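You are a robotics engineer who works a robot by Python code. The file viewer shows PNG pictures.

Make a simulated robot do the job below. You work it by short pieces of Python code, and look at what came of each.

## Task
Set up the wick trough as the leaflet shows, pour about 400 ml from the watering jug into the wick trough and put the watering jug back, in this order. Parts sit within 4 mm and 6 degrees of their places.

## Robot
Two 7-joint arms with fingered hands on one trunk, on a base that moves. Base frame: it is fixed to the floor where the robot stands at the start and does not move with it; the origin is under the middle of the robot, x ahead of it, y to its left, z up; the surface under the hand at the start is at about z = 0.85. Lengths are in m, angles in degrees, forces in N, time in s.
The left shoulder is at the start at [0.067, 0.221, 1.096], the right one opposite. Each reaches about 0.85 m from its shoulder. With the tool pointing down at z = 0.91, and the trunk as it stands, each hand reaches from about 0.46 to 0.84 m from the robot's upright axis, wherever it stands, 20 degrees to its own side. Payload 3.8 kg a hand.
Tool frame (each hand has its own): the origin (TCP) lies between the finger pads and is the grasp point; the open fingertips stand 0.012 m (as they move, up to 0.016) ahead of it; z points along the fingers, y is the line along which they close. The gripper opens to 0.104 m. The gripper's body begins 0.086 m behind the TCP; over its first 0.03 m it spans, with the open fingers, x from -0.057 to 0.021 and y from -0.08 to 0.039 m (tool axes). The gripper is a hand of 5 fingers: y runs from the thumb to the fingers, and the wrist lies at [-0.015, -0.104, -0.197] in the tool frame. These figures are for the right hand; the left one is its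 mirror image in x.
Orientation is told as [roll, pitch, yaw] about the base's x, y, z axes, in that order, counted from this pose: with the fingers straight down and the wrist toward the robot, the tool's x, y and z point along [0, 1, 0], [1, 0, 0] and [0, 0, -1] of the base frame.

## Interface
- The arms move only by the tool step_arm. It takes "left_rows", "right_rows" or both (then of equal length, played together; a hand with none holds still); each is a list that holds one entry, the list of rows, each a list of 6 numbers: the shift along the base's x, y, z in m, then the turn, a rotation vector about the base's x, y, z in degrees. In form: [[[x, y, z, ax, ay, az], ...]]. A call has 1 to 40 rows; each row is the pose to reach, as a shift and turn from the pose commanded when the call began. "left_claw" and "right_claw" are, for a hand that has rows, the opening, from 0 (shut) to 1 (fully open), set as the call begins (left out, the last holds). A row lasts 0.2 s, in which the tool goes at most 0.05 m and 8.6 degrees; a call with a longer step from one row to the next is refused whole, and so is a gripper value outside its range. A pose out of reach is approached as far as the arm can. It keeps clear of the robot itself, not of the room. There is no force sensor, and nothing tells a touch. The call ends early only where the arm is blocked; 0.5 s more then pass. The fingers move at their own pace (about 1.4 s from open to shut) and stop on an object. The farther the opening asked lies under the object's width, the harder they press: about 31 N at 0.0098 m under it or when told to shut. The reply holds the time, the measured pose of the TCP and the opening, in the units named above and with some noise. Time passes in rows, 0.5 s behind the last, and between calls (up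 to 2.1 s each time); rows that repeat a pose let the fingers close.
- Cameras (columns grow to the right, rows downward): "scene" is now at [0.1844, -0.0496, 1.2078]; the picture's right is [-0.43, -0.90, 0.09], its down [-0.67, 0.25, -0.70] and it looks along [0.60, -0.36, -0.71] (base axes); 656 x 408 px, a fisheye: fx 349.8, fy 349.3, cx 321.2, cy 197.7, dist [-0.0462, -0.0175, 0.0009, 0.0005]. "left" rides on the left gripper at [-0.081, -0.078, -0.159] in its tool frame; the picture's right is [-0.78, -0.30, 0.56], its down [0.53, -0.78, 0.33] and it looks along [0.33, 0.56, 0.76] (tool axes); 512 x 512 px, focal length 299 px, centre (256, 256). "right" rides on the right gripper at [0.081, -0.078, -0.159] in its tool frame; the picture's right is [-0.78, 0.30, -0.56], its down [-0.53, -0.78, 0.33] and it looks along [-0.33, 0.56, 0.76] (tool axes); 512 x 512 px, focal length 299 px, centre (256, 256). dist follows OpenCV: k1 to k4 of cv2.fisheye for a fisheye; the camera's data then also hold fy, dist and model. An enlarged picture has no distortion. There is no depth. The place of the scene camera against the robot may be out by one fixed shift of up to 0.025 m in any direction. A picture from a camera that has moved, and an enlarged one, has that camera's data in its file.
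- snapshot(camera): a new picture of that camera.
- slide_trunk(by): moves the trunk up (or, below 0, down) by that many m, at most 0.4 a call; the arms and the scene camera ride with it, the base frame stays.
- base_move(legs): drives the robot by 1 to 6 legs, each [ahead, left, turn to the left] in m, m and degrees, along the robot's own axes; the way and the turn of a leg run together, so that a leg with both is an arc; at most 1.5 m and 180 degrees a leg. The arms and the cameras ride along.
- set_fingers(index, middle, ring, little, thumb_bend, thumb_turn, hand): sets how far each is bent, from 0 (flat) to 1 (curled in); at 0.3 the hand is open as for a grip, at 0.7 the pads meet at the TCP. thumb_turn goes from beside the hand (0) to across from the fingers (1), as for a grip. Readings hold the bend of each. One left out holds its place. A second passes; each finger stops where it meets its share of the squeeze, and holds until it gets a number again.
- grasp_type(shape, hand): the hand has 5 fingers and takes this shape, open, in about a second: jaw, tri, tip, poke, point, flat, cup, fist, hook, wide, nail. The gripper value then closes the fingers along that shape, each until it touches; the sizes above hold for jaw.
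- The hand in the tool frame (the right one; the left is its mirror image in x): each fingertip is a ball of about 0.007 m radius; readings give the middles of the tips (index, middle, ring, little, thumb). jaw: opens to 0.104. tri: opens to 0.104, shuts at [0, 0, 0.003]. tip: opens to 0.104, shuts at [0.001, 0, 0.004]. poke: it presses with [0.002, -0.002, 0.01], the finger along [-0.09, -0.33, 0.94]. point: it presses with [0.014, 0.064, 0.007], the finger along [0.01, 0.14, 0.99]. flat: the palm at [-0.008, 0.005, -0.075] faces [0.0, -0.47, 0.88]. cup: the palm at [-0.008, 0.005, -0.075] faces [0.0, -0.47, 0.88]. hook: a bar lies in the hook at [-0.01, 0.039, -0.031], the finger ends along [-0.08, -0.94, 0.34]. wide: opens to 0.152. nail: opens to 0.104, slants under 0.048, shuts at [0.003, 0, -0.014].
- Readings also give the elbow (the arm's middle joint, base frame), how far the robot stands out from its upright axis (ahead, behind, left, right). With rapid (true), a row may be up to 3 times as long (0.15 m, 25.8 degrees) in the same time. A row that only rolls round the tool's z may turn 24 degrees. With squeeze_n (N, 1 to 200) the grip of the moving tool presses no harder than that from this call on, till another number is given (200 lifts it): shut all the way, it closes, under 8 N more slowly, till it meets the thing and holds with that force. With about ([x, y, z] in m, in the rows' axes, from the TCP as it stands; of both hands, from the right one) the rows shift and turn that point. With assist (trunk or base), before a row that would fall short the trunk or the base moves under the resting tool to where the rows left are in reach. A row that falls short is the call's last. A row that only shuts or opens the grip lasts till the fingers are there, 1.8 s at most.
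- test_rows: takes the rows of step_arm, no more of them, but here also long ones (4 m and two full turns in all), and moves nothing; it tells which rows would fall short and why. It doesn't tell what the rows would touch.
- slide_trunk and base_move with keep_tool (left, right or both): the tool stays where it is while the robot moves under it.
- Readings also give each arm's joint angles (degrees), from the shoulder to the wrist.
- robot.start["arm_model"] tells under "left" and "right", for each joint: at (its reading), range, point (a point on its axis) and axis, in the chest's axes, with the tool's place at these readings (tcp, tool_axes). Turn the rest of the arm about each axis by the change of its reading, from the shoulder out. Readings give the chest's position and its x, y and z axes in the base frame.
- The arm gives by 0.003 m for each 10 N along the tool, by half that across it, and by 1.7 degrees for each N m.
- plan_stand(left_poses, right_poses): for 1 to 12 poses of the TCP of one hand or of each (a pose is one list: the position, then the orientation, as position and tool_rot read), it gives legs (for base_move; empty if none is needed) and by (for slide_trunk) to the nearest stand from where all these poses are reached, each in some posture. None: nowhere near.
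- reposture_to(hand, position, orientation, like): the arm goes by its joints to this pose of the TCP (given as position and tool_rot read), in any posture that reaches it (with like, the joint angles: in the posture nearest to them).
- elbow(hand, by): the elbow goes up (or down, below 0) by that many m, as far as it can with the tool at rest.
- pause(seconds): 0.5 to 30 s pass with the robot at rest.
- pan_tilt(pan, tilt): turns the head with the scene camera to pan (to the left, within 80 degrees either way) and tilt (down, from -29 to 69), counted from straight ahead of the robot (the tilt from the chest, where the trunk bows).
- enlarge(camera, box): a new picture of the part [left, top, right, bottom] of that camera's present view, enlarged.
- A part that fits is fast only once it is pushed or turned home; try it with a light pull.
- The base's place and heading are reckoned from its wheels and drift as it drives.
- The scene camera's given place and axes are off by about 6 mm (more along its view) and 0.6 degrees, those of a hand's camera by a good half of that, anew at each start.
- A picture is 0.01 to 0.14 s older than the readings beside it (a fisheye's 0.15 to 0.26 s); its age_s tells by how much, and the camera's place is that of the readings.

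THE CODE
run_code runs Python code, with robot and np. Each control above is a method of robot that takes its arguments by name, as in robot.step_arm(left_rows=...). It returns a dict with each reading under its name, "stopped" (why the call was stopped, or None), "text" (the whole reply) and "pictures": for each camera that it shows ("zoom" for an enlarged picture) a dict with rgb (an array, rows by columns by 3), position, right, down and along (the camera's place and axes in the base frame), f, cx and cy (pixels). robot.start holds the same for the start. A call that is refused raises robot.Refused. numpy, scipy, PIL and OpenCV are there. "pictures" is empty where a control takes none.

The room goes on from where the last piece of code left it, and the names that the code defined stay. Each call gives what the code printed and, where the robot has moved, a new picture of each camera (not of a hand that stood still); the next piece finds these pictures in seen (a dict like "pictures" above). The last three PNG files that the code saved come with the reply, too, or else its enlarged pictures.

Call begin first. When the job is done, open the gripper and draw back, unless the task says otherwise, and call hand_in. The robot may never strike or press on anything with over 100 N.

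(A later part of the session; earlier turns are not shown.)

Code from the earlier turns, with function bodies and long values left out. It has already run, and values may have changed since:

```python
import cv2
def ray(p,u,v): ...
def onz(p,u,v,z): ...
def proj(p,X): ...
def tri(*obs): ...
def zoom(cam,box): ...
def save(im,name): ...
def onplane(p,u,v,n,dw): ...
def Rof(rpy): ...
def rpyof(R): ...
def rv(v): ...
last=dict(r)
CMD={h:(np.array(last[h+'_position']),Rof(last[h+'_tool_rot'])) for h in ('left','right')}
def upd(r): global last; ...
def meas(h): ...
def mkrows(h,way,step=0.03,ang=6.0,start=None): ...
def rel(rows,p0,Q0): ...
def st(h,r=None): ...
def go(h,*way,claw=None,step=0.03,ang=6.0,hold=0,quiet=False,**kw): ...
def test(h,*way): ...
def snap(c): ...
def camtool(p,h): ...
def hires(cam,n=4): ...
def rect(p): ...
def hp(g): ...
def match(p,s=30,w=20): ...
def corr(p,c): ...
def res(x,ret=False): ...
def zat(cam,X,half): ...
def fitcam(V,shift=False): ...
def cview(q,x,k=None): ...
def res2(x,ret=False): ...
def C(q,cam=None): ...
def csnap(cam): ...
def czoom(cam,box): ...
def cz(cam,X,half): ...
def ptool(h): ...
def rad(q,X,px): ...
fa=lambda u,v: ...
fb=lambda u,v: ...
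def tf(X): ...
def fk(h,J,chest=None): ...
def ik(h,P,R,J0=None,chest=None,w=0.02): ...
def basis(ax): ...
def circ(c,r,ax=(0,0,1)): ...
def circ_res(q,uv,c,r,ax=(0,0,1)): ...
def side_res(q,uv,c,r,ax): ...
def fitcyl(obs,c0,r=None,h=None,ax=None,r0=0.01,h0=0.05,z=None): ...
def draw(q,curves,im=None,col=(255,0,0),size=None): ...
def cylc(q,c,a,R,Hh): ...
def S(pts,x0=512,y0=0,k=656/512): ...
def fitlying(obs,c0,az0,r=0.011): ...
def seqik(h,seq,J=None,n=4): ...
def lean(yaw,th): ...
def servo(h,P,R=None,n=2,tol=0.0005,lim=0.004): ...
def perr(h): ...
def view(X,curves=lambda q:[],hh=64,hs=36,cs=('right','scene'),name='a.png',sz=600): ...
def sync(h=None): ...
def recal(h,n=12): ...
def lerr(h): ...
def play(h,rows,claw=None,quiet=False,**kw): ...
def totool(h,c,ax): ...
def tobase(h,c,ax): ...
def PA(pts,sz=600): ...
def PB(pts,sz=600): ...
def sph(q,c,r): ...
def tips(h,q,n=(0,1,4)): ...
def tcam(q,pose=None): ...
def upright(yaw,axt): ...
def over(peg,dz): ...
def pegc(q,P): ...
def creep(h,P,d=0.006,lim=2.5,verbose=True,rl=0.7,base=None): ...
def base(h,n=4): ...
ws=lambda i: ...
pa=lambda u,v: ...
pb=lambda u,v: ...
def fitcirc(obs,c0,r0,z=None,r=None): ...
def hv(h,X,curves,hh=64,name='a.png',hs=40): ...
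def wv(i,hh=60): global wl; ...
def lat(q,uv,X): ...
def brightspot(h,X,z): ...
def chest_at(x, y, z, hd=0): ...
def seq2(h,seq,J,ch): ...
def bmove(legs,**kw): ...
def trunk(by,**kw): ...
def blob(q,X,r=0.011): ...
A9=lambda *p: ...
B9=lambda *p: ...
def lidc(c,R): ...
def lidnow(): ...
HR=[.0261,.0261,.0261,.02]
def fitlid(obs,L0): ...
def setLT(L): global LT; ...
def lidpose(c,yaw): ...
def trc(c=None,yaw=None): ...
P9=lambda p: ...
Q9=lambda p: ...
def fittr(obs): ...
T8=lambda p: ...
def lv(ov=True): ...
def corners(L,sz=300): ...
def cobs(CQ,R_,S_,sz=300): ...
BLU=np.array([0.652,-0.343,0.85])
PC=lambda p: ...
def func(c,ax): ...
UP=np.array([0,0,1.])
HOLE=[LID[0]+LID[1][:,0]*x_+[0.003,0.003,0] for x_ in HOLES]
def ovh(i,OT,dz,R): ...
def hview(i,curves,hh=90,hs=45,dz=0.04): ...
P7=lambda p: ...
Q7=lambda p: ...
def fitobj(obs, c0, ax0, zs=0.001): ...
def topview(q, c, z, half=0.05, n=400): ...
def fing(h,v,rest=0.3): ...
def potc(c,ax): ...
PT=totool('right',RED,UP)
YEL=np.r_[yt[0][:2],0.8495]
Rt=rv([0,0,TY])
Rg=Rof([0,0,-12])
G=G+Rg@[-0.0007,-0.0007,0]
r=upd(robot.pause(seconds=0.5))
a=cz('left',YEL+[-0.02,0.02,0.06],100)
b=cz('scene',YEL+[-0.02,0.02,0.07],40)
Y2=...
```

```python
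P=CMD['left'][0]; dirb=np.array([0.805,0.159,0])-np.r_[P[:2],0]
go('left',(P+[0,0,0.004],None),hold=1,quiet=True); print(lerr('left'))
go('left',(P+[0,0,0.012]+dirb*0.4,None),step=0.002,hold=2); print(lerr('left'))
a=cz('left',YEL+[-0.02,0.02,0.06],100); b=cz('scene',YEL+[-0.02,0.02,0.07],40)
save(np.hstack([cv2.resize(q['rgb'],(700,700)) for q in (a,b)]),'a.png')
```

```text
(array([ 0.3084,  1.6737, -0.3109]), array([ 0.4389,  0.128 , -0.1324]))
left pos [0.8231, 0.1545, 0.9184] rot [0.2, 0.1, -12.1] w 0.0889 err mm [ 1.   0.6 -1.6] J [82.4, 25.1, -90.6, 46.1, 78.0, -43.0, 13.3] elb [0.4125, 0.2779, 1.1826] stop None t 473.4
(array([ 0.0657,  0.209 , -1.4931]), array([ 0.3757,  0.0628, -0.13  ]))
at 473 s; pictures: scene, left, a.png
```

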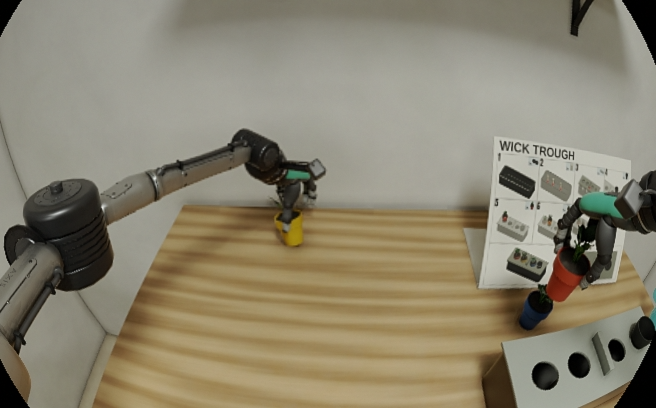

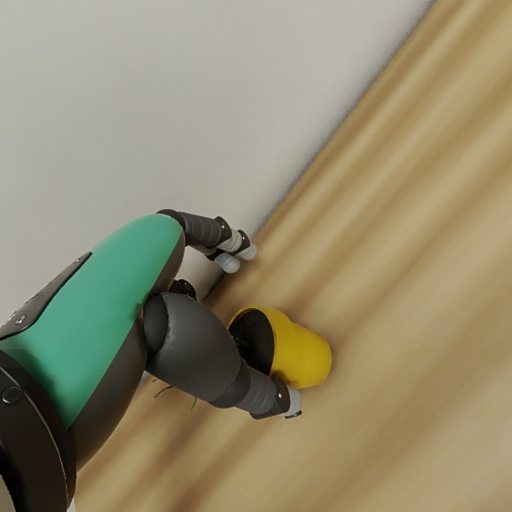

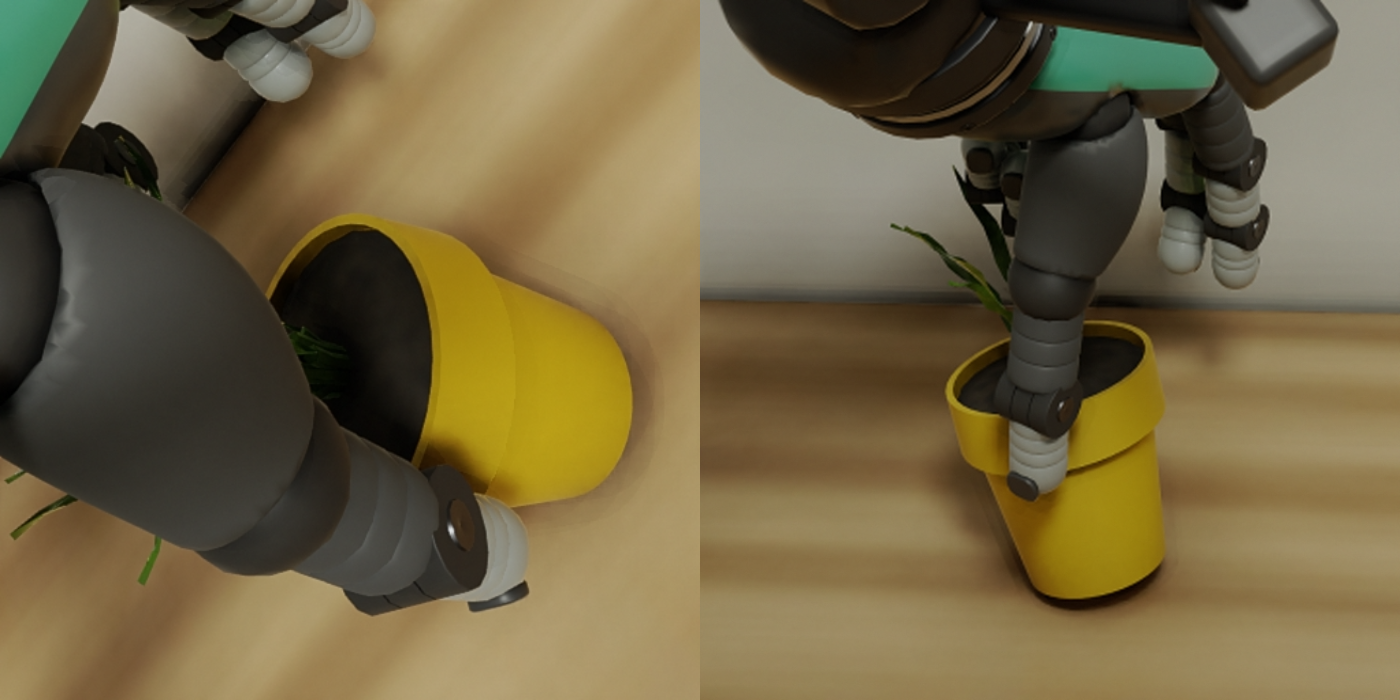

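```python
Y2=fitobj([(a,0.062,0.0298,P7([(357,214),(420,260),(442,365),(425,455),(272,288)])),(a,0,0.0212,P7([(632,400),(612,335),(580,487),(620,455)])),(b,0.062,0.0298,Q7([(946,395),(1152,350),(1110,321),(985,421),(1120,391)])),(b,0,0.0212,Q7([(1030,585),(1075,600),(1165,555),(1130,586)]))],*Y2,zs=0.01)
print('tilt',np.degrees(np.arccos(Y2[1][2])),'top',Y2[0]+Y2[1]*0.062,'in tool',totool('left',Y2[0]+Y2[1]*0.062,Y2[1]),totool('left',Y2[0],Y2[1])[0],totool('left',Y2[0]+Y2[1]*0.112,Y2[1])[0])
```

```text
obj [0.8018 0.1598 0.8554] [ 8.85 12.68] dz 0.0006 res [-0.6 -0.1 -0.  -0.1 -1.5  0.3 -0.4 -1.   0.4 -0.6 -0.2  0.3 -0.5  0.2 -0.2 -0.  -0.7 -0.2]
tilt 15.651930109563294 top [0.8113 0.1735 0.9151] in tool (array([ 0.017 , -0.0146,  0.0049]), array([ 0.2485,  0.105 , -0.9629])) [ 0.0016 -0.0211  0.0646] [ 0.0294 -0.0093 -0.0433]
at 473 s; pictures: none, as the robot has not moved
```

```python
P,Q=CMD['left']
go('left',(P+[0,0,0.012]+Q@[-0.008,-0.012,0],None),step=0.002,hold=3); print(lerr('left'))
a=cz('left',YEL+[-0.02,0.02,0.06],100); b=cz('scene',YEL+[-0.02,0.02,0.07],40)
save(np.hstack([cv2.resize(q['rgb'],(700,700)) for q in (a,b)]),'a.png')
```

```text
left pos [0.8079, 0.149, 0.9312] rot [0.2, 0.1, -12.1] w 0.0889 err mm [-0.8  0.5 -0.8] J [83.7, 29.3, -91.6, 54.8, 74.7, -44.6, 19.5] elb [0.4068, 0.2992, 1.188] stop None t 476.1
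(array([-0.184 ,  0.6523, -0.8488]), array([ 0.3217,  0.0939, -0.2066]))
at 476 s; pictures: scene, left, a.png
```

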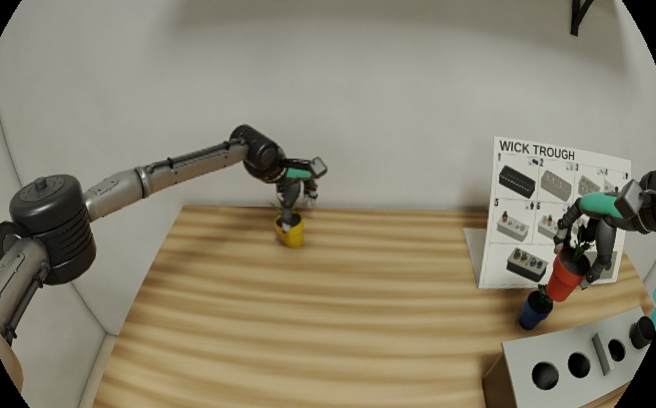

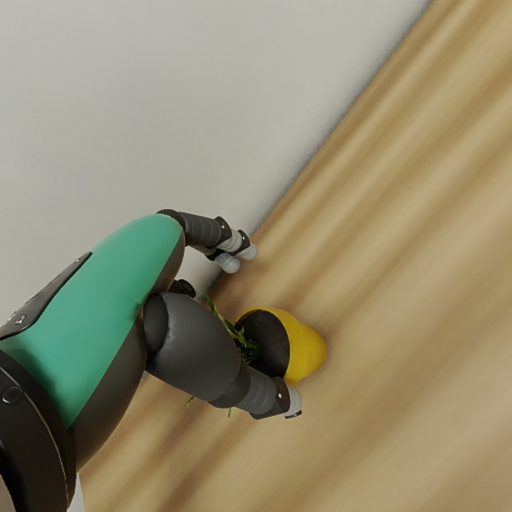

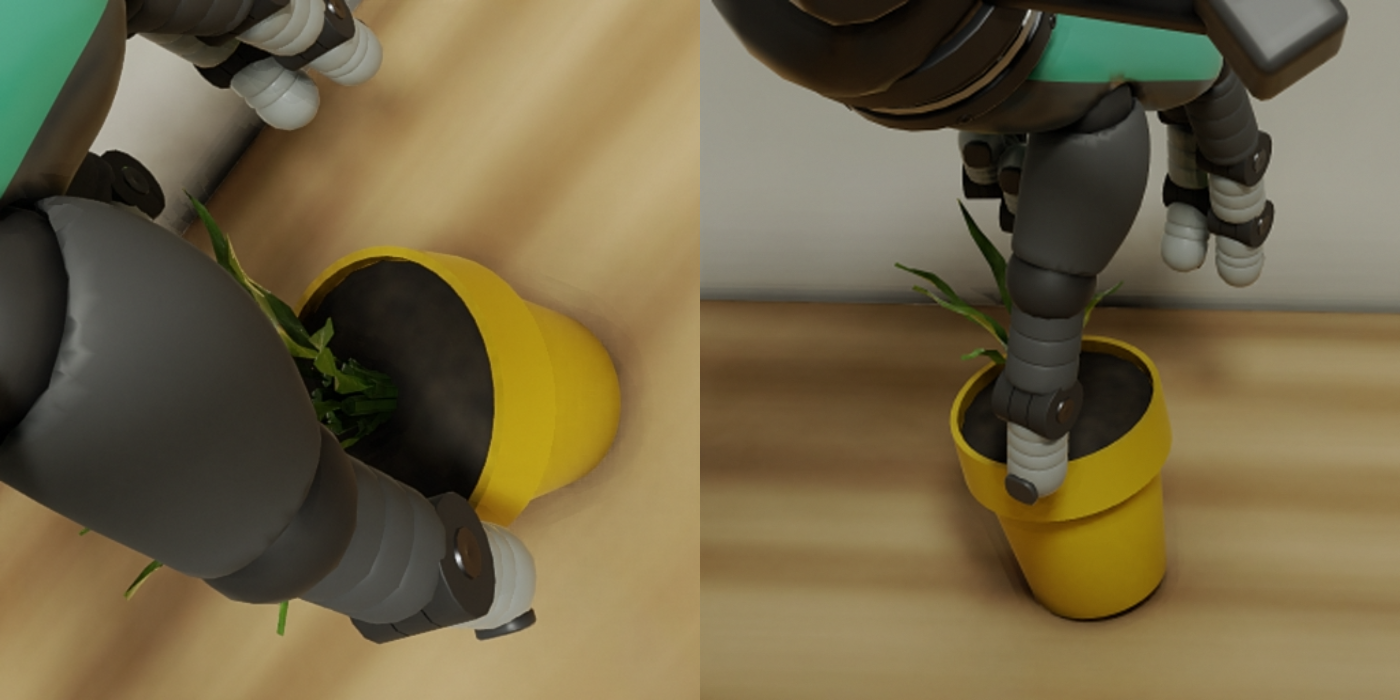

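```python
Y2=fitobj([(a,0.062,0.0298,P7([(387,246),(470,295),(505,420),(485,495),(300,305)])),(a,0,0.0212,P7([(621,400),(600,345),(590,463),(612,437)])),(b,0.062,0.0298,Q7([(950,420),(1163,385),(1105,336),(995,468),(1120,440)])),(b,0,0.0212,Q7([(1035,600),(1085,618),(1165,570),(1135,604)]))],*Y2,zs=0.01)
print('tilt',np.degrees(np.arccos(Y2[1][2])),'in tool',totool('left',Y2[0],Y2[1]),totool('left',Y2[0]+Y2[1]*0.112,Y2[1])[0])
P,Q=CMD['left']; d=-Y2[1]*0.112; d[2]=0; print(d)
go('left',(P+[0,0,0.008]+d*1.1,None),step=0.002,hold=3); print(lerr('left'))
a=cz('left',YEL+[-0.02,0.02,0.06],100); b=cz('scene',YEL+[-0.02,0.02,0.07],40)
save(np.hstack([cv2.resize(q['rgb'],(700,700)) for q in (a,b)]),'a.png')
```

```text
obj [0.8037 0.1609 0.8513] [-1.94  7.55] dz -0.0041 res [-0.5 -0.6  0.1  0.2 -1.1  0.4 -1.1 -0.9 -0.  -0.7  0.9 -0.  -0.3 -1.  -0.2  0.4 -0.1  0.5]
tilt 7.822587312045431 in tool (array([ 0.0111, -0.0075,  0.0807]), array([ 0.1219, -0.0604, -0.9907])) [ 0.0248 -0.0142 -0.0303]
[ 0.0038 -0.0148  0.    ]
left pos [0.8131, 0.1322, 0.9401] rot [0.2, 0.1, -12.1] w 0.0889 err mm [ 0.3 -0.1  0.1] J [84.5, 27.0, -91.1, 53.6, 74.0, -45.9, 20.6] elb [0.4149, 0.2874, 1.1896] stop None t 478.9
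(array([0.4592, 0.1346, 0.0392]), array([ 0.3024,  0.0346, -0.0655]))
at 479 s; pictures: scene, left, a.png
```

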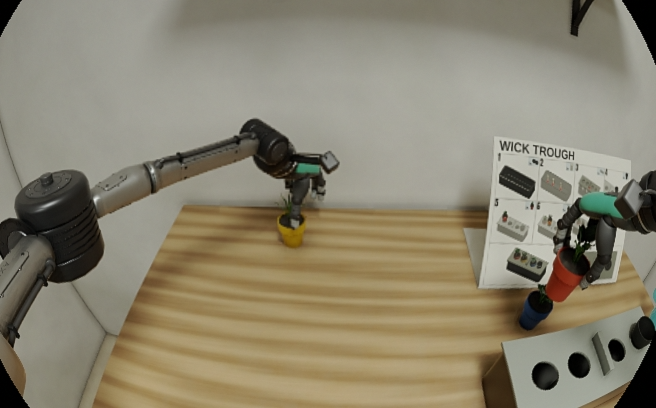

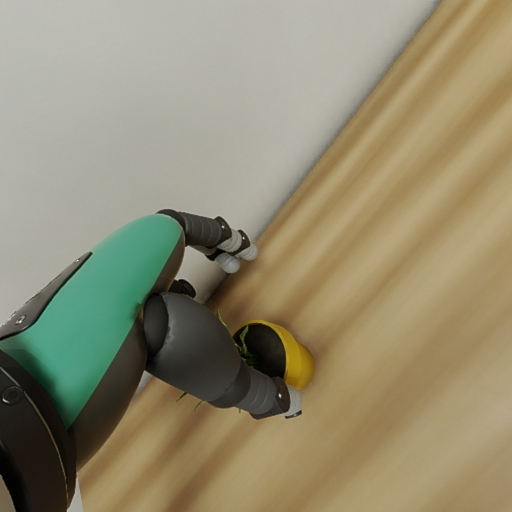

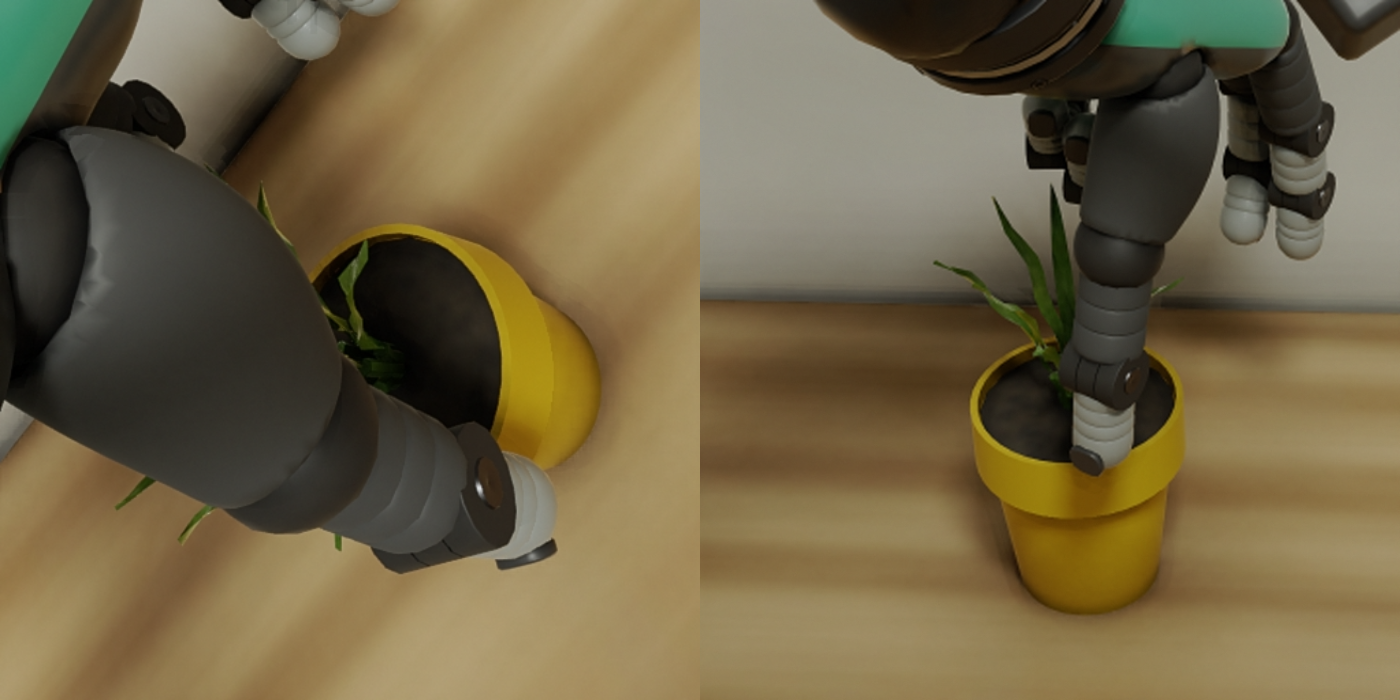

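```python
P,Q=CMD['left']
go('left',(P+Q@[-0.006,-0.012,0],None,0.003),(P+Q@[-0.006,-0.012,0]+[0,0,0.06],None,0.005),(P+[-0.06,0.03,0.14],None,0.02),hold=3)
a=cz('left',YEL+[-0.03,0.01,0.07],64); b=cz('scene',YEL+[-0.03,0.01,0.07],40)
save(np.hstack([cv2.resize(q['rgb'],(700,700)) for q in (a,b)]),'a.png')
```

```text
left pos [0.7543, 0.164, 1.0804] rot [0.2, 0.1, -12.1] w 0.0889 err mm [1.5 1.7 0.4] J [96.6, 44.0, -87.8, 79.1, 75.7, -61.3, 26.4] elb [0.3691, 0.3644, 1.2512] stop None t 484.0
at 484 s; pictures: scene, left, a.png
```

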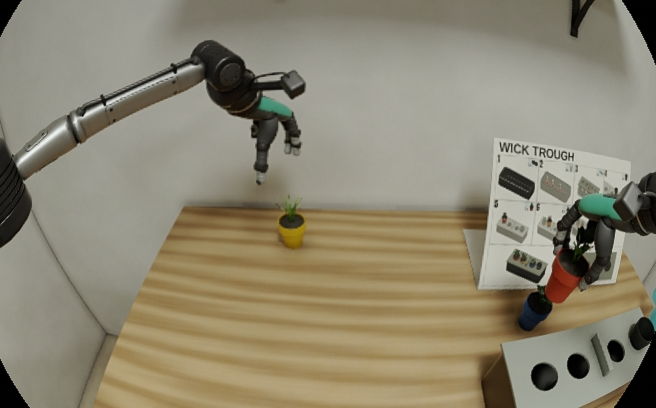

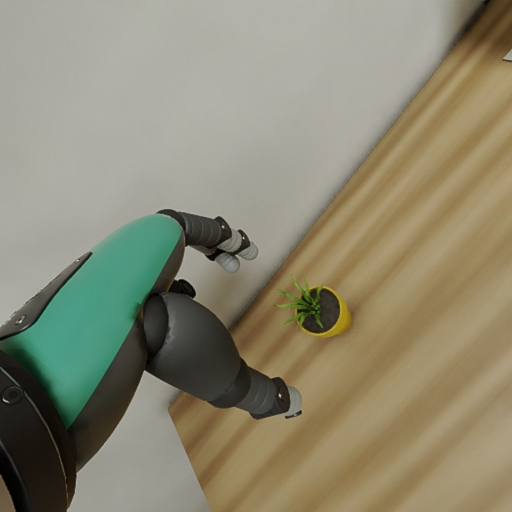

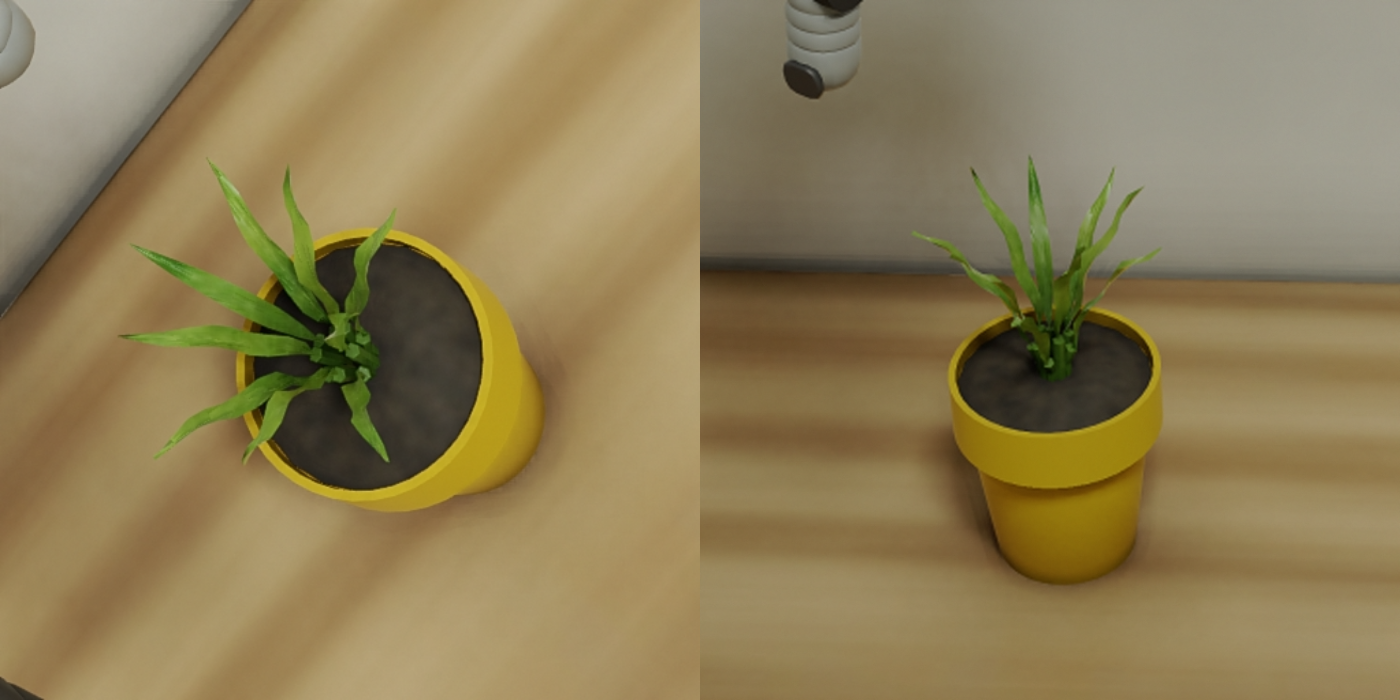

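```python
yt=fitcirc([(a,P7([(236,375),(275,467),(360,500),(450,455),(492,350),(450,258),(372,228)])),(b,Q7([(948,378),(1160,368),(1057,440),(985,325),(1120,318)]))],[0.805,0.16,0.912],0.0297)
YEL=np.r_[yt[0][:2],0.8495]; ya,yb=a,b
LV_=[]
for nm,u,v in [('A',(118,336),(972,167)),('B',(130,244),(1030,156)),('C',(207,156),(1113,167)),('D',(288,165),(1143,186)),('E',(396,208),(1163,247)),('H',(155,459),(912,232)),('G',(244,464),(940,247))]:
    X,e=tri((a,*P7([u])[0]),(b,*Q7([v])[0])); d=Rt.T@(X-yt[0]); print(nm,round(np.degrees(np.arctan2(d[1],d[0]))),round(np.hypot(*d[:2])*1000),round(d[2]*1000),e)
go('left',([0.62,0.12,1.15],[0,0,-30]),quiet=True)
upd(robot.grasp_type(shape='jaw',hand='left'))
go('left',([0.60,0.0,1.20],[0,0,-85]),claw=0.51,hold=3); print(last['left_fingertips'])
upd(robot.pan_tilt(pan=8,tilt=15))
q=cz('scene',CMD['left'][0]+[0,0,0.04],70); HQ=q
P,Q=CMD['left']; im=cv2.resize(q['rgb'],(900,900),interpolation=cv2.INTER_CUBIC)
gl=[np.array([P+Q@[0,y_,-0.1],P+Q@[0,y_,0.02]]) for y_ in np.arange(-0.06,0.061,0.02)]+[np.array([P+Q@[0,-0.06,z_],P+Q@[0,0.06,z_]]) for z_ in np.arange(-0.1,0.021,0.02)]
save(draw(q,gl+tips('left',q),im),'a.png')
```

```text
[0.8063 0.1638 0.9099] r 0.0296 res [-0.2  0.   0.  -0.5  0.4  0.5  0.1  0.1 -0.4 -0.   0.3 -0.3]
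A 145 26 58 [0.0001, 0.0001]
B 104 32 51 [0.0001, 0.0001]
C 64 36 47 [0.0006, 0.0006]
D 21 28 56 [0.0003, 0.0003]
E -18 35 52 [0.0001, 0.0001]
H -173 35 50 [0.0002, 0.0002]
G -133 32 60 [0.0017, 0.0017]
left pos [0.601, 0.0004, 1.2007] rot [0.2, 0.2, -85.0] w 0.0522 err mm [1.  0.4 0.7] J [98.7, 34.8, -71.5, 85.2, 112.3, -80.2, -31.1] elb [0.396, 0.3259, 1.2736] stop None t 489.4
[[-0.0067, 0.0329, 0.0041], [0.0116, 0.034, 0.0043], [0.0271, 0.0343, -0.0006], [0.0434, 0.0353, -0.0121], [0.0003, -0.034, 0.0026]]
at 491 s; pictures: scene, left, a.png
```

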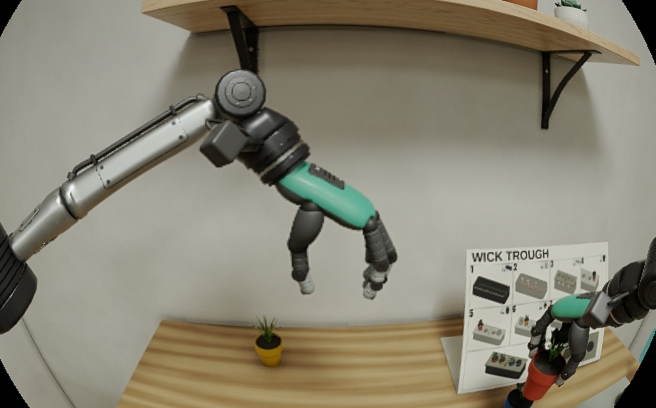

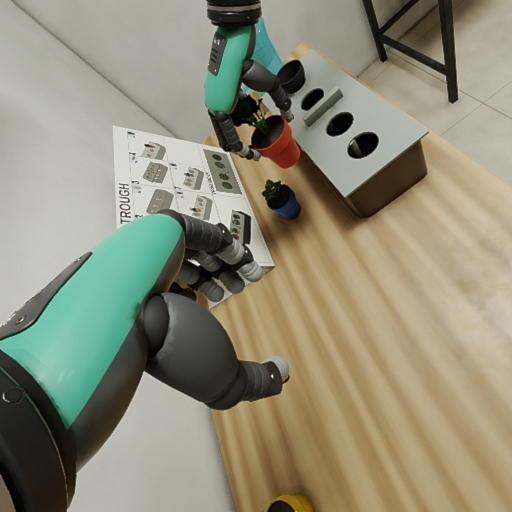

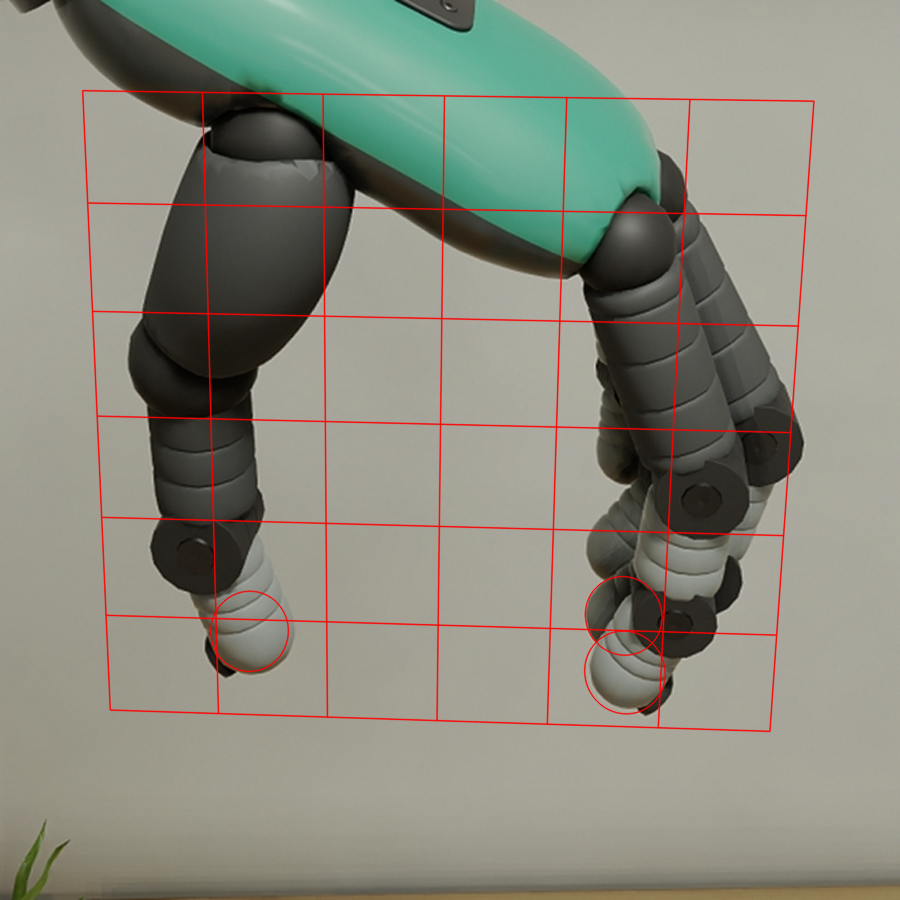

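```python
import inspect
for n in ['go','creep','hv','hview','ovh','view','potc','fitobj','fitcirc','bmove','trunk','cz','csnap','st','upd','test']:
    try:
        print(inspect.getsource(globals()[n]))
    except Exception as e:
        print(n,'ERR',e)
print(last.keys())
st()
```

```text
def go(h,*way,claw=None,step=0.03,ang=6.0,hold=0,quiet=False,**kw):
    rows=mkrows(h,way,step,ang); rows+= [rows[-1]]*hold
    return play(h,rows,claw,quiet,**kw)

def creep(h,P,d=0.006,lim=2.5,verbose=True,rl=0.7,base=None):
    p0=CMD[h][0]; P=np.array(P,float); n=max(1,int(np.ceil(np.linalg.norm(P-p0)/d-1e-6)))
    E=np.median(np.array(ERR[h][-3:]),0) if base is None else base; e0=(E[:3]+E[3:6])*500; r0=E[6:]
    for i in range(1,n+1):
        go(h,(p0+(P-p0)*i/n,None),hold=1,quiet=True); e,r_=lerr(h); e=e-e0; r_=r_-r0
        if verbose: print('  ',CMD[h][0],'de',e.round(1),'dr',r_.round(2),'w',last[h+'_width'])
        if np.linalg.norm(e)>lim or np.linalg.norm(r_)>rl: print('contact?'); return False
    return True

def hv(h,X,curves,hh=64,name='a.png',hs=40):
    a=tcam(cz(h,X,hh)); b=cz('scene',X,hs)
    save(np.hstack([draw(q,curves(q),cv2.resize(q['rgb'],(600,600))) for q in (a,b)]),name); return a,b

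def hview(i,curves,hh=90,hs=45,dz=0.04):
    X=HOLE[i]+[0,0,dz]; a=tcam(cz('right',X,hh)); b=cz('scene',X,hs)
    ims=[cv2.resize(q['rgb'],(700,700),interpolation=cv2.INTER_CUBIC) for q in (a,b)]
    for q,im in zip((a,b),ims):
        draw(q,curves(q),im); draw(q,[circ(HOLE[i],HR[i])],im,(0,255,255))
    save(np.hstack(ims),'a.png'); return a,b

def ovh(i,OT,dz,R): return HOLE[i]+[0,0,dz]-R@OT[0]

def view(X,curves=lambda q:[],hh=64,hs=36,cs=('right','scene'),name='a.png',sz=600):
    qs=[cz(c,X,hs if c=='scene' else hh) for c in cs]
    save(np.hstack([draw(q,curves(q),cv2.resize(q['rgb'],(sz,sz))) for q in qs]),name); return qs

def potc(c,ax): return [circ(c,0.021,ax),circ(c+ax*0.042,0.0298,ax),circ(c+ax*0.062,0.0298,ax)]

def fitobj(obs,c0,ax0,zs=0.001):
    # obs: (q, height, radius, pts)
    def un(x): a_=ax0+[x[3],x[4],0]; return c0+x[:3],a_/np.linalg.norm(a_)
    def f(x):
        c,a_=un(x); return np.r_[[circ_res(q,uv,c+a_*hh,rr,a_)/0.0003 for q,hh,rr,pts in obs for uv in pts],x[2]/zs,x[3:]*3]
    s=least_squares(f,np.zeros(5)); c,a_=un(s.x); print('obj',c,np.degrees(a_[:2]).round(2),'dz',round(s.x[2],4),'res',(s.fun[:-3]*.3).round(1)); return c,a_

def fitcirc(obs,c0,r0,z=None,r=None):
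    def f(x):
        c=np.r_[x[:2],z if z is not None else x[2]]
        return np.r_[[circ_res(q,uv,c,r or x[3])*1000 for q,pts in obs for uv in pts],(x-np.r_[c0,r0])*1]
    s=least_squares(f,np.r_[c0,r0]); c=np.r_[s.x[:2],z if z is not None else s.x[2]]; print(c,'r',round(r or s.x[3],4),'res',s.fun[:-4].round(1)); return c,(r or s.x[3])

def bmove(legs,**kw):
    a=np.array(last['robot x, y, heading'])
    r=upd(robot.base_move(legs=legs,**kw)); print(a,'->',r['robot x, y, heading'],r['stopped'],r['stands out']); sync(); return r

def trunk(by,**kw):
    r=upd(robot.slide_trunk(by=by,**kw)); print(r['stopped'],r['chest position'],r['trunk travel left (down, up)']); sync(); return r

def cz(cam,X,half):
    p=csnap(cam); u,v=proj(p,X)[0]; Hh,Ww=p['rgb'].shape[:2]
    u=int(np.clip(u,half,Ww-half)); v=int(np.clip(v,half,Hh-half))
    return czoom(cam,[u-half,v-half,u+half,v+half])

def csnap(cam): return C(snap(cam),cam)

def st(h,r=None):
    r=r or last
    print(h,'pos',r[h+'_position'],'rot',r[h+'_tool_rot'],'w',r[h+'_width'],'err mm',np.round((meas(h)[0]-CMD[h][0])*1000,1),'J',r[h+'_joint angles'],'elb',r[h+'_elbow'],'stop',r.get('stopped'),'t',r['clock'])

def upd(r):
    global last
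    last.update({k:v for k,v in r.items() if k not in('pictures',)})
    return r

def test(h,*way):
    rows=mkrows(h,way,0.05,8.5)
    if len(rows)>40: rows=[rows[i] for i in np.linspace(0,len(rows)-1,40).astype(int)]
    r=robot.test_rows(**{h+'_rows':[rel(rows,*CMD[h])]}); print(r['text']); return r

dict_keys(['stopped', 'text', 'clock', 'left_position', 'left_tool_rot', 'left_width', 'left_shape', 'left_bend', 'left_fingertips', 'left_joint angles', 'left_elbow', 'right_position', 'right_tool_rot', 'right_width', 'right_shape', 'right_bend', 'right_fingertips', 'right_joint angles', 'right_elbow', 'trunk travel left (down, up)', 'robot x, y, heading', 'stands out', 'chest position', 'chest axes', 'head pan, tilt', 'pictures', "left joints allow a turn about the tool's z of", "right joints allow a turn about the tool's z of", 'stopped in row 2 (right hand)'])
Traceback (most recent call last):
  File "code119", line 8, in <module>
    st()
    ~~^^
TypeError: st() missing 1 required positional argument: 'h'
at 491 s; pictures: none, as the robot has not moved
```

```python
st('left'); st('right')
a=csnap('scene'); b=csnap('left'); c=csnap('right')
save(cv2.resize(a['rgb'],(1312,816)),'a.png'); save(np.hstack([b['rgb'],c['rgb']]),'b.png')
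print(HOLE,YEL,BLU,PT)
```

```text
left pos [0.6012, 0.0003, 1.2006] rot [0.1, 0.2, -84.9] w 0.0522 err mm [1.2 0.3 0.6] J [98.7, 34.8, -71.5, 85.3, 112.3, -80.2, -31.0] elb [0.396, 0.3259, 1.2736] stop None t 490.6
right pos [0.5796, -0.2995, 1.0813] rot [-0.3, 0.0, 15.3] w 0.0502 err mm [-0.4  0.5  1.3] J [87.1, 79.1, -76.6, 122.2, 74.6, -64.5, 30.9] elb [0.2248, -0.541, 1.236] stop None t 490.6
[array([ 0.4731, -0.295 ,  0.9545]), array([ 0.4857, -0.3672,  0.9545]), array([ 0.5036, -0.4707,  0.9545]), array([ 0.5161, -0.5428,  0.9545])] [0.8063 0.1638 0.8495] [ 0.652 -0.343  0.85 ] (array([0.0003, 0.    , 0.0585]), array([ 0.,  0., -1.]))
at 491 s; pictures: a.png, b.png
```

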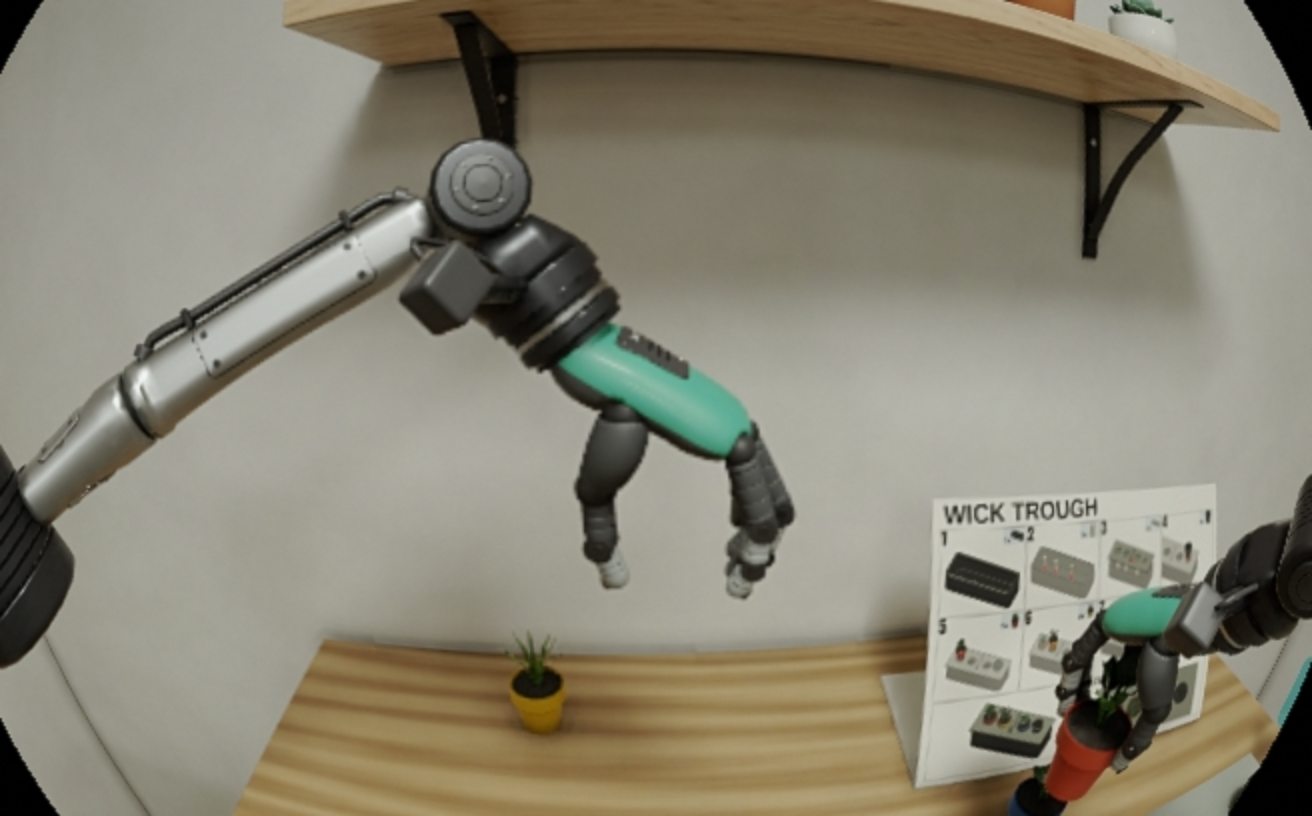

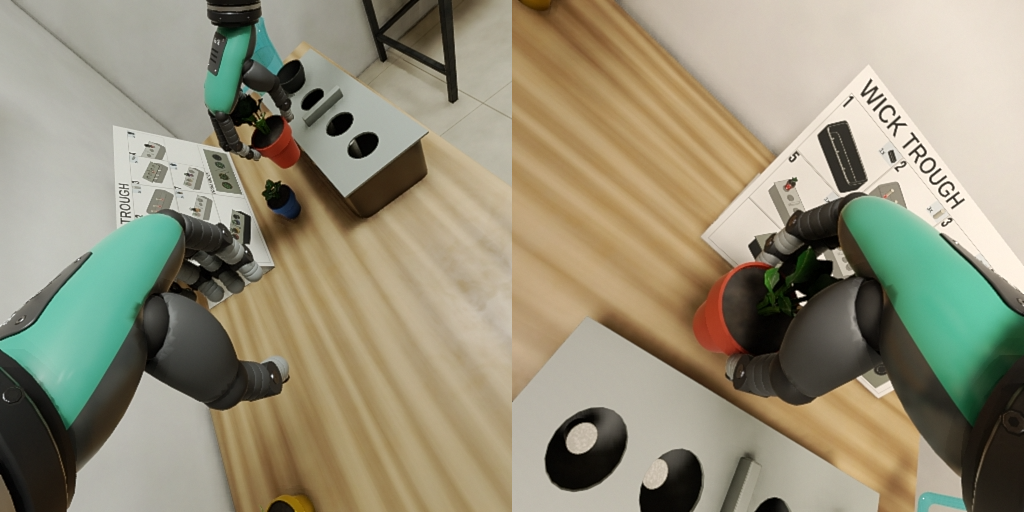

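```python
J0=np.array(last['right_joint angles'])
for bx,z in [(0.117,1.24),(0.117,1.36),(0.05,1.24),(0.03,1.24),(0.03,1.2)]:
    ch=chest_at(bx,-0.036,z); print('stand',bx,z)
    seq2('right',[(HOLE[0]+[0,0,0.1],[0,0,15]),(HOLE[0]+[0,0,0.017],[0,0,15])],J0,ch)
    seq2('right',[(HOLE[1]+[0,0,0.1],lean(0,32)),(HOLE[1]+[0,0,0.017],lean(0,32))],J0,ch)
    seq2('right',[(HOLE[2]+[0,0,0.1],lean(0,20)),(HOLE[2]+[0,0,0.017],lean(0,20))],J0,ch)
print('yellow')
for bx,by,z,hd in [(0.117,-0.036,1.22,0),(0.117,-0.036,1.12,0),(0.117,-0.036,1.2,20),(0.117,-0.036,1.12,20),(0.117,-0.036,1.12,35)]:
    ch=chest_at(bx,by,z,hd); print('stand',bx,z,hd)
    for ps in [0,-30,-60]:
        seq2('right',[(YEL+[0,0,0.058],lean(ps,32))],J0,ch)
```

```text
stand 0.117 1.24
    [ 0.473 -0.295  1.054] [ 0.  0. 15.] [105.  99. -98. 144.  72. -62.  35.] 2.4 0.0 elb [ 0.13 -0.55  1.23]
    [ 0.473 -0.295  0.972] [ 0.  0. 15.] [ 111.   99. -123.  143.   53.  -52.   40.] 1.7 0.0 elb [ 0.13 -0.55  1.22]
    [ 0.486 -0.367  1.054] [32.  0.  0.] [ 94. 113. -95. 127. 109. -43.  15.] 0 16.8 elb [ 0.06 -0.54  1.23]
    [ 0.486 -0.367  0.972] [32.  0.  0.] [  90.  109. -107.  124.  108.  -30.    7.] 0 18.0 elb [ 0.07 -0.54  1.23]
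    [ 0.504 -0.471  1.054] [20.  0.  0.] [ 94. 110. -91. 113. 107. -52.   4.] 0 30.5 elb [ 0.07 -0.54  1.24]
    [ 0.504 -0.471  0.972] [20.  0.  0.] [  90.  108. -102.  111.  107.  -38.   -2.] 0 31.1 elb [ 0.08 -0.54  1.24]
stand 0.117 1.36
    [ 0.473 -0.295  1.054] [ 0.  0. 15.] [ 70.  88. -92. 134.  47. -45.  46.] 0 10.4 elb [ 0.14 -0.55  1.35]
    [ 0.473 -0.295  0.972] [ 0.  0. 15.] [ 62.  81. -98. 125.  30. -38.  58.] 0 14.1 elb [ 0.17 -0.54  1.32]
    [ 0.486 -0.367  1.054] [32.  0.  0.] [  79.   98. -105.  115.  113.  -23.    3.] 0 29.2 elb [ 0.09 -0.55  1.36]
    [ 0.486 -0.367  0.972] [32.  0.  0.] [  72.   89. -112.  105.  141.  -12.  -27.] 0 23.2 elb [ 0.13 -0.55  1.34]
    [ 0.504 -0.471  1.054] [20.  0.  0.] [  79.   98. -101.  103.  111.  -31.   -5.] 0 41.1 elb [ 0.09 -0.55  1.36]
    [ 0.504 -0.471  0.972] [20.  0.  0.] [  74.   90. -109.   95.  127.  -19.  -22.] 0 36.8 elb [ 0.13 -0.55  1.34]
stand 0.05 1.24
    [ 0.473 -0.295  1.054] [ 0.  0. 15.] [ 85.  87. -79. 131.  71. -61.  35.] 0 12.5 elb [ 0.12 -0.55  1.24]
    [ 0.473 -0.295  0.972] [ 0.  0. 15.] [ 76.  85. -86. 130.  57. -50.  40.] 0 12.7 elb [ 0.13 -0.55  1.22]
    [ 0.486 -0.367  1.054] [32.  0.  0.] [ 86.  99. -88. 116. 110. -41.  18.] 0 28.3 elb [ 0.06 -0.55  1.24]
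    [ 0.486 -0.367  0.972] [32.  0.  0.] [ 81.  96. -97. 112. 111. -29.  10.] 0 29.4 elb [ 0.08 -0.55  1.23]
    [ 0.504 -0.471  1.054] [20.  0.  0.] [ 87.  97. -85. 102. 107. -50.   5.] 0 42.1 elb [ 0.07 -0.55  1.24]
    [ 0.504 -0.471  0.972] [20.  0.  0.] [ 81.  95. -93. 100. 110. -38.  -1.] 0 42.7 elb [ 0.08 -0.55  1.24]
stand 0.03 1.24
    [ 0.473 -0.295  1.054] [ 0.  0. 15.] [ 85.  83. -79. 127.  71. -61.  34.] 0 16.7 elb [ 0.12 -0.54  1.23]
    [ 0.473 -0.295  0.972] [ 0.  0. 15.] [ 76.  82. -85. 126.  59. -51.  39.] 0 16.9 elb [ 0.12 -0.54  1.22]
    [ 0.486 -0.367  1.054] [32.  0.  0.] [ 84.  95. -86. 112. 110. -42.  18.] 0 32.1 elb [ 0.06 -0.55  1.24]
    [ 0.486 -0.367  0.972] [32.  0.  0.] [ 78.  92. -93. 109. 112. -29.  10.] 0 33.3 elb [ 0.07 -0.55  1.23]
    [ 0.504 -0.471  1.054] [20.  0.  0.] [ 85.  93. -83.  98. 107. -51.   5.] 0 46.1 elb [ 0.07 -0.55  1.24]
    [ 0.504 -0.471  0.972] [20.  0.  0.] [ 78.  91. -89.  96. 110. -38.  -1.] 0 46.7 elb [ 0.08 -0.55  1.23]
stand 0.03 1.2
    [ 0.473 -0.295  1.054] [ 0.  0. 15.] [ 90.  84. -74. 129.  77. -67.  33.] 0 15.1 elb [ 0.13 -0.54  1.2 ]
    [ 0.473 -0.295  0.972] [ 0.  0. 15.] [ 82.  85. -81. 130.  65. -56.  37.] 0 14.1 elb [ 0.12 -0.55  1.19]
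    [ 0.486 -0.367  1.054] [32.  0.  0.] [ 90.  98. -82. 114. 110. -48.  21.] 0 29.6 elb [ 0.06 -0.55  1.2 ]
    [ 0.486 -0.367  0.972] [32.  0.  0.] [ 84.  96. -90. 113. 110. -35.  14.] 0 29.7 elb [ 0.07 -0.55  1.2 ]
    [ 0.504 -0.471  1.054] [20.  0.  0.] [ 90.  95. -79. 100. 107. -57.   8.] 0 44.0 elb [ 0.07 -0.55  1.2 ]
    [ 0.504 -0.471  0.972] [20.  0.  0.] [ 84.  95. -86. 100. 108. -44.   3.] 0 43.6 elb [ 0.07 -0.55  1.2 ]
yellow
stand 0.117 1.22 0
    [0.806 0.164 0.908] [32.  0.  0.] [ 76. -23. -73.  11.  62. -27.  47.] 20.6 0.3 elb [ 0.4  -0.12  1.14]
    [0.806 0.164 0.908] [ 32.   0. -30.] [ 77. -23. -90.  21.  34. -42. 109.] 21.9 0.0 elb [ 0.39 -0.12  1.14]
    [0.806 0.164 0.908] [ 32.   0. -60.] [ 76. -23. -90.  28.  26. -60. 137.] 56.0 0.0 elb [ 0.39 -0.12  1.14]
stand 0.117 1.12 0
    [0.806 0.164 0.908] [32.  0.  0.] [ 92. -10. -83.  39.  64. -43.  65.] 0 13.1 elb [ 0.46 -0.18  1.08]
    [0.806 0.164 0.908] [ 32.   0. -30.] [ 94. -18. -88.  38.  42. -60. 109.] 0 5.2 elb [ 0.45 -0.14  1.08]
    [0.806 0.164 0.908] [ 32.   0. -60.] [ 94. -23. -90.  36.  36. -75. 135.] 32.1 0.0 elb [ 0.44 -0.12  1.08]
stand 0.117 1.2 20
    [0.806 0.164 0.908] [32.  0.  0.] [ 74.  22. -75.  62.  45. -44.  80.] 0 44.6 elb [ 0.51 -0.22  1.1 ]
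    [0.806 0.164 0.908] [ 32.   0. -30.] [ 71.  12. -72.  61.  20. -68. 115.] 0 35.3 elb [ 0.49 -0.17  1.09]
    [0.806 0.164 0.908] [ 32.   0. -60.] [ 83.  -9. -92.  30.  36. -78. 140.] 0 14.0 elb [ 0.46 -0.07  1.13]
stand 0.117 1.12 20
    [0.806 0.164 0.908] [32.  0.  0.] [ 84.  28. -73.  76.  47. -55.  84.] 0 51.2 elb [ 0.54 -0.24  1.05]
    [0.806 0.164 0.908] [ 32.   0. -30.] [ 86.  19. -77.  75.  30. -77. 118.] 0 37.5 elb [ 0.54 -0.19  1.05]
    [0.806 0.164 0.908] [ 32.   0. -60.] [ 92.   2. -85.  54.  33. -94. 141.] 0 20.9 elb [ 0.52 -0.11  1.08]
stand 0.117 1.12 35
    [0.806 0.164 0.908] [32.  0.  0.] [ 79.  54. -70.  94.  46. -57.  92.] 0 50.1 elb [ 0.57 -0.26  1.05]
    [0.806 0.164 0.908] [ 32.   0. -30.] [ 81.  44. -72.  94.  31. -83. 123.] 0 31.6 elb [ 0.58 -0.21  1.05]
    [0.806 0.164 0.908] [ 32.   0. -60.] [ 98.  30. -94.  78.  43. -99. 152.] 0 15.6 elb [ 0.58 -0.12  1.1 ]
at 491 s; pictures: none, as the robot has not moved
```

```python
r=trunk(0.12,keep_tool='both'); st('right'); st('left')
upd(robot.pan_tilt(pan=-35,tilt=55))
R15=Rof([0,0,15])
r=test('right',(ovh(0,PT,0.06,R15),R15),(ovh(0,PT,-0.041,R15),R15))
```

```text
None [0.0847, -0.0381, 1.3644] [-0.433, 0.023]
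right pos [0.5798, -0.299, 1.0807] rot [-0.2, 0.0, 15.3] w 0.0502 err mm [0.1 0.4 0. ] J [73.5, 75.5, -86.6, 117.0, 59.1, -48.9, 36.4] elb [0.2254, -0.5359, 1.3372] stop None t 493.1
left pos [0.5998, -0.0002, 1.1984] rot [0.1, 0.2, -84.9] w 0.0522 err mm [-0.1  0.5 -0.4] J [84.7, 37.1, -77.3, 88.1, 106.7, -68.9, -37.1] elb [0.3744, 0.3331, 1.3453] stop None t 493.1
every row is in reach
right fingertips at the last pose, as now bent (base frame): [[0.502, -0.279, 0.969], [0.505, -0.296, 0.969], [0.475, -0.32, 1.037], [0.476, -0.333, 1.043], [0.438, -0.304, 0.969]]
at 495 s; pictures: scene
```

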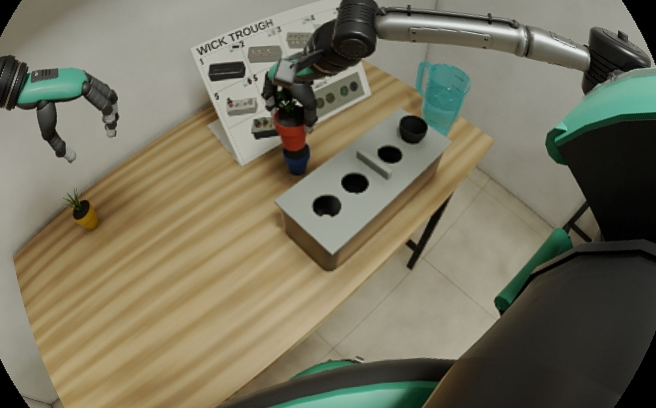

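```python
go('right',(ovh(0,PT,0.06,R15),R15),(ovh(0,PT,0.02,R15),R15,0.01),step=0.02,hold=2)
def tri3(X,curves,hr=80,hl=45,hs=36,sz=560,name='a.png'):
    qs=[tcam(cz('right',X,hr)),tcam(cz('left',X,hl)),cz('scene',X,hs)]
    ims=[draw(q,curves(q),cv2.resize(q['rgb'],(sz,sz),interpolation=cv2.INTER_CUBIC)) for q in qs]
    save(np.hstack(ims),name); return qs
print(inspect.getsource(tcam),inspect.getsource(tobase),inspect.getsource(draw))
c,ax=tobase('right',*PT)
qs=tri3(HOLE[0]+[0,0,0.03],lambda q:potc(c,ax)+[circ(HOLE[0],HR[0]),circ(HOLE[1],HR[1])])
```

```text
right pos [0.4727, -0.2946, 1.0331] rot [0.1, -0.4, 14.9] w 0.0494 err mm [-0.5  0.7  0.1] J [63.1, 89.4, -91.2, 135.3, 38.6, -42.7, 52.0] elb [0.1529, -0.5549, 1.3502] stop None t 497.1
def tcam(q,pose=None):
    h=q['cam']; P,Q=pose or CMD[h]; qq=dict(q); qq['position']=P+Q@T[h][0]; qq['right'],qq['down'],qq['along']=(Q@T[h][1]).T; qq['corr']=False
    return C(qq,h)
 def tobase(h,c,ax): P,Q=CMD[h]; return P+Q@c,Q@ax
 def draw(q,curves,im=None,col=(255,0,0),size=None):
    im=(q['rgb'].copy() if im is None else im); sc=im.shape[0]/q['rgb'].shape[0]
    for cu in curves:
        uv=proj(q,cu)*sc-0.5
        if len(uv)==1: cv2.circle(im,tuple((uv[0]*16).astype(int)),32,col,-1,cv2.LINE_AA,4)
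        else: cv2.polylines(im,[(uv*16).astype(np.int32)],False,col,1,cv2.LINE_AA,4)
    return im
at 497 s; pictures: scene, right, a.png
```

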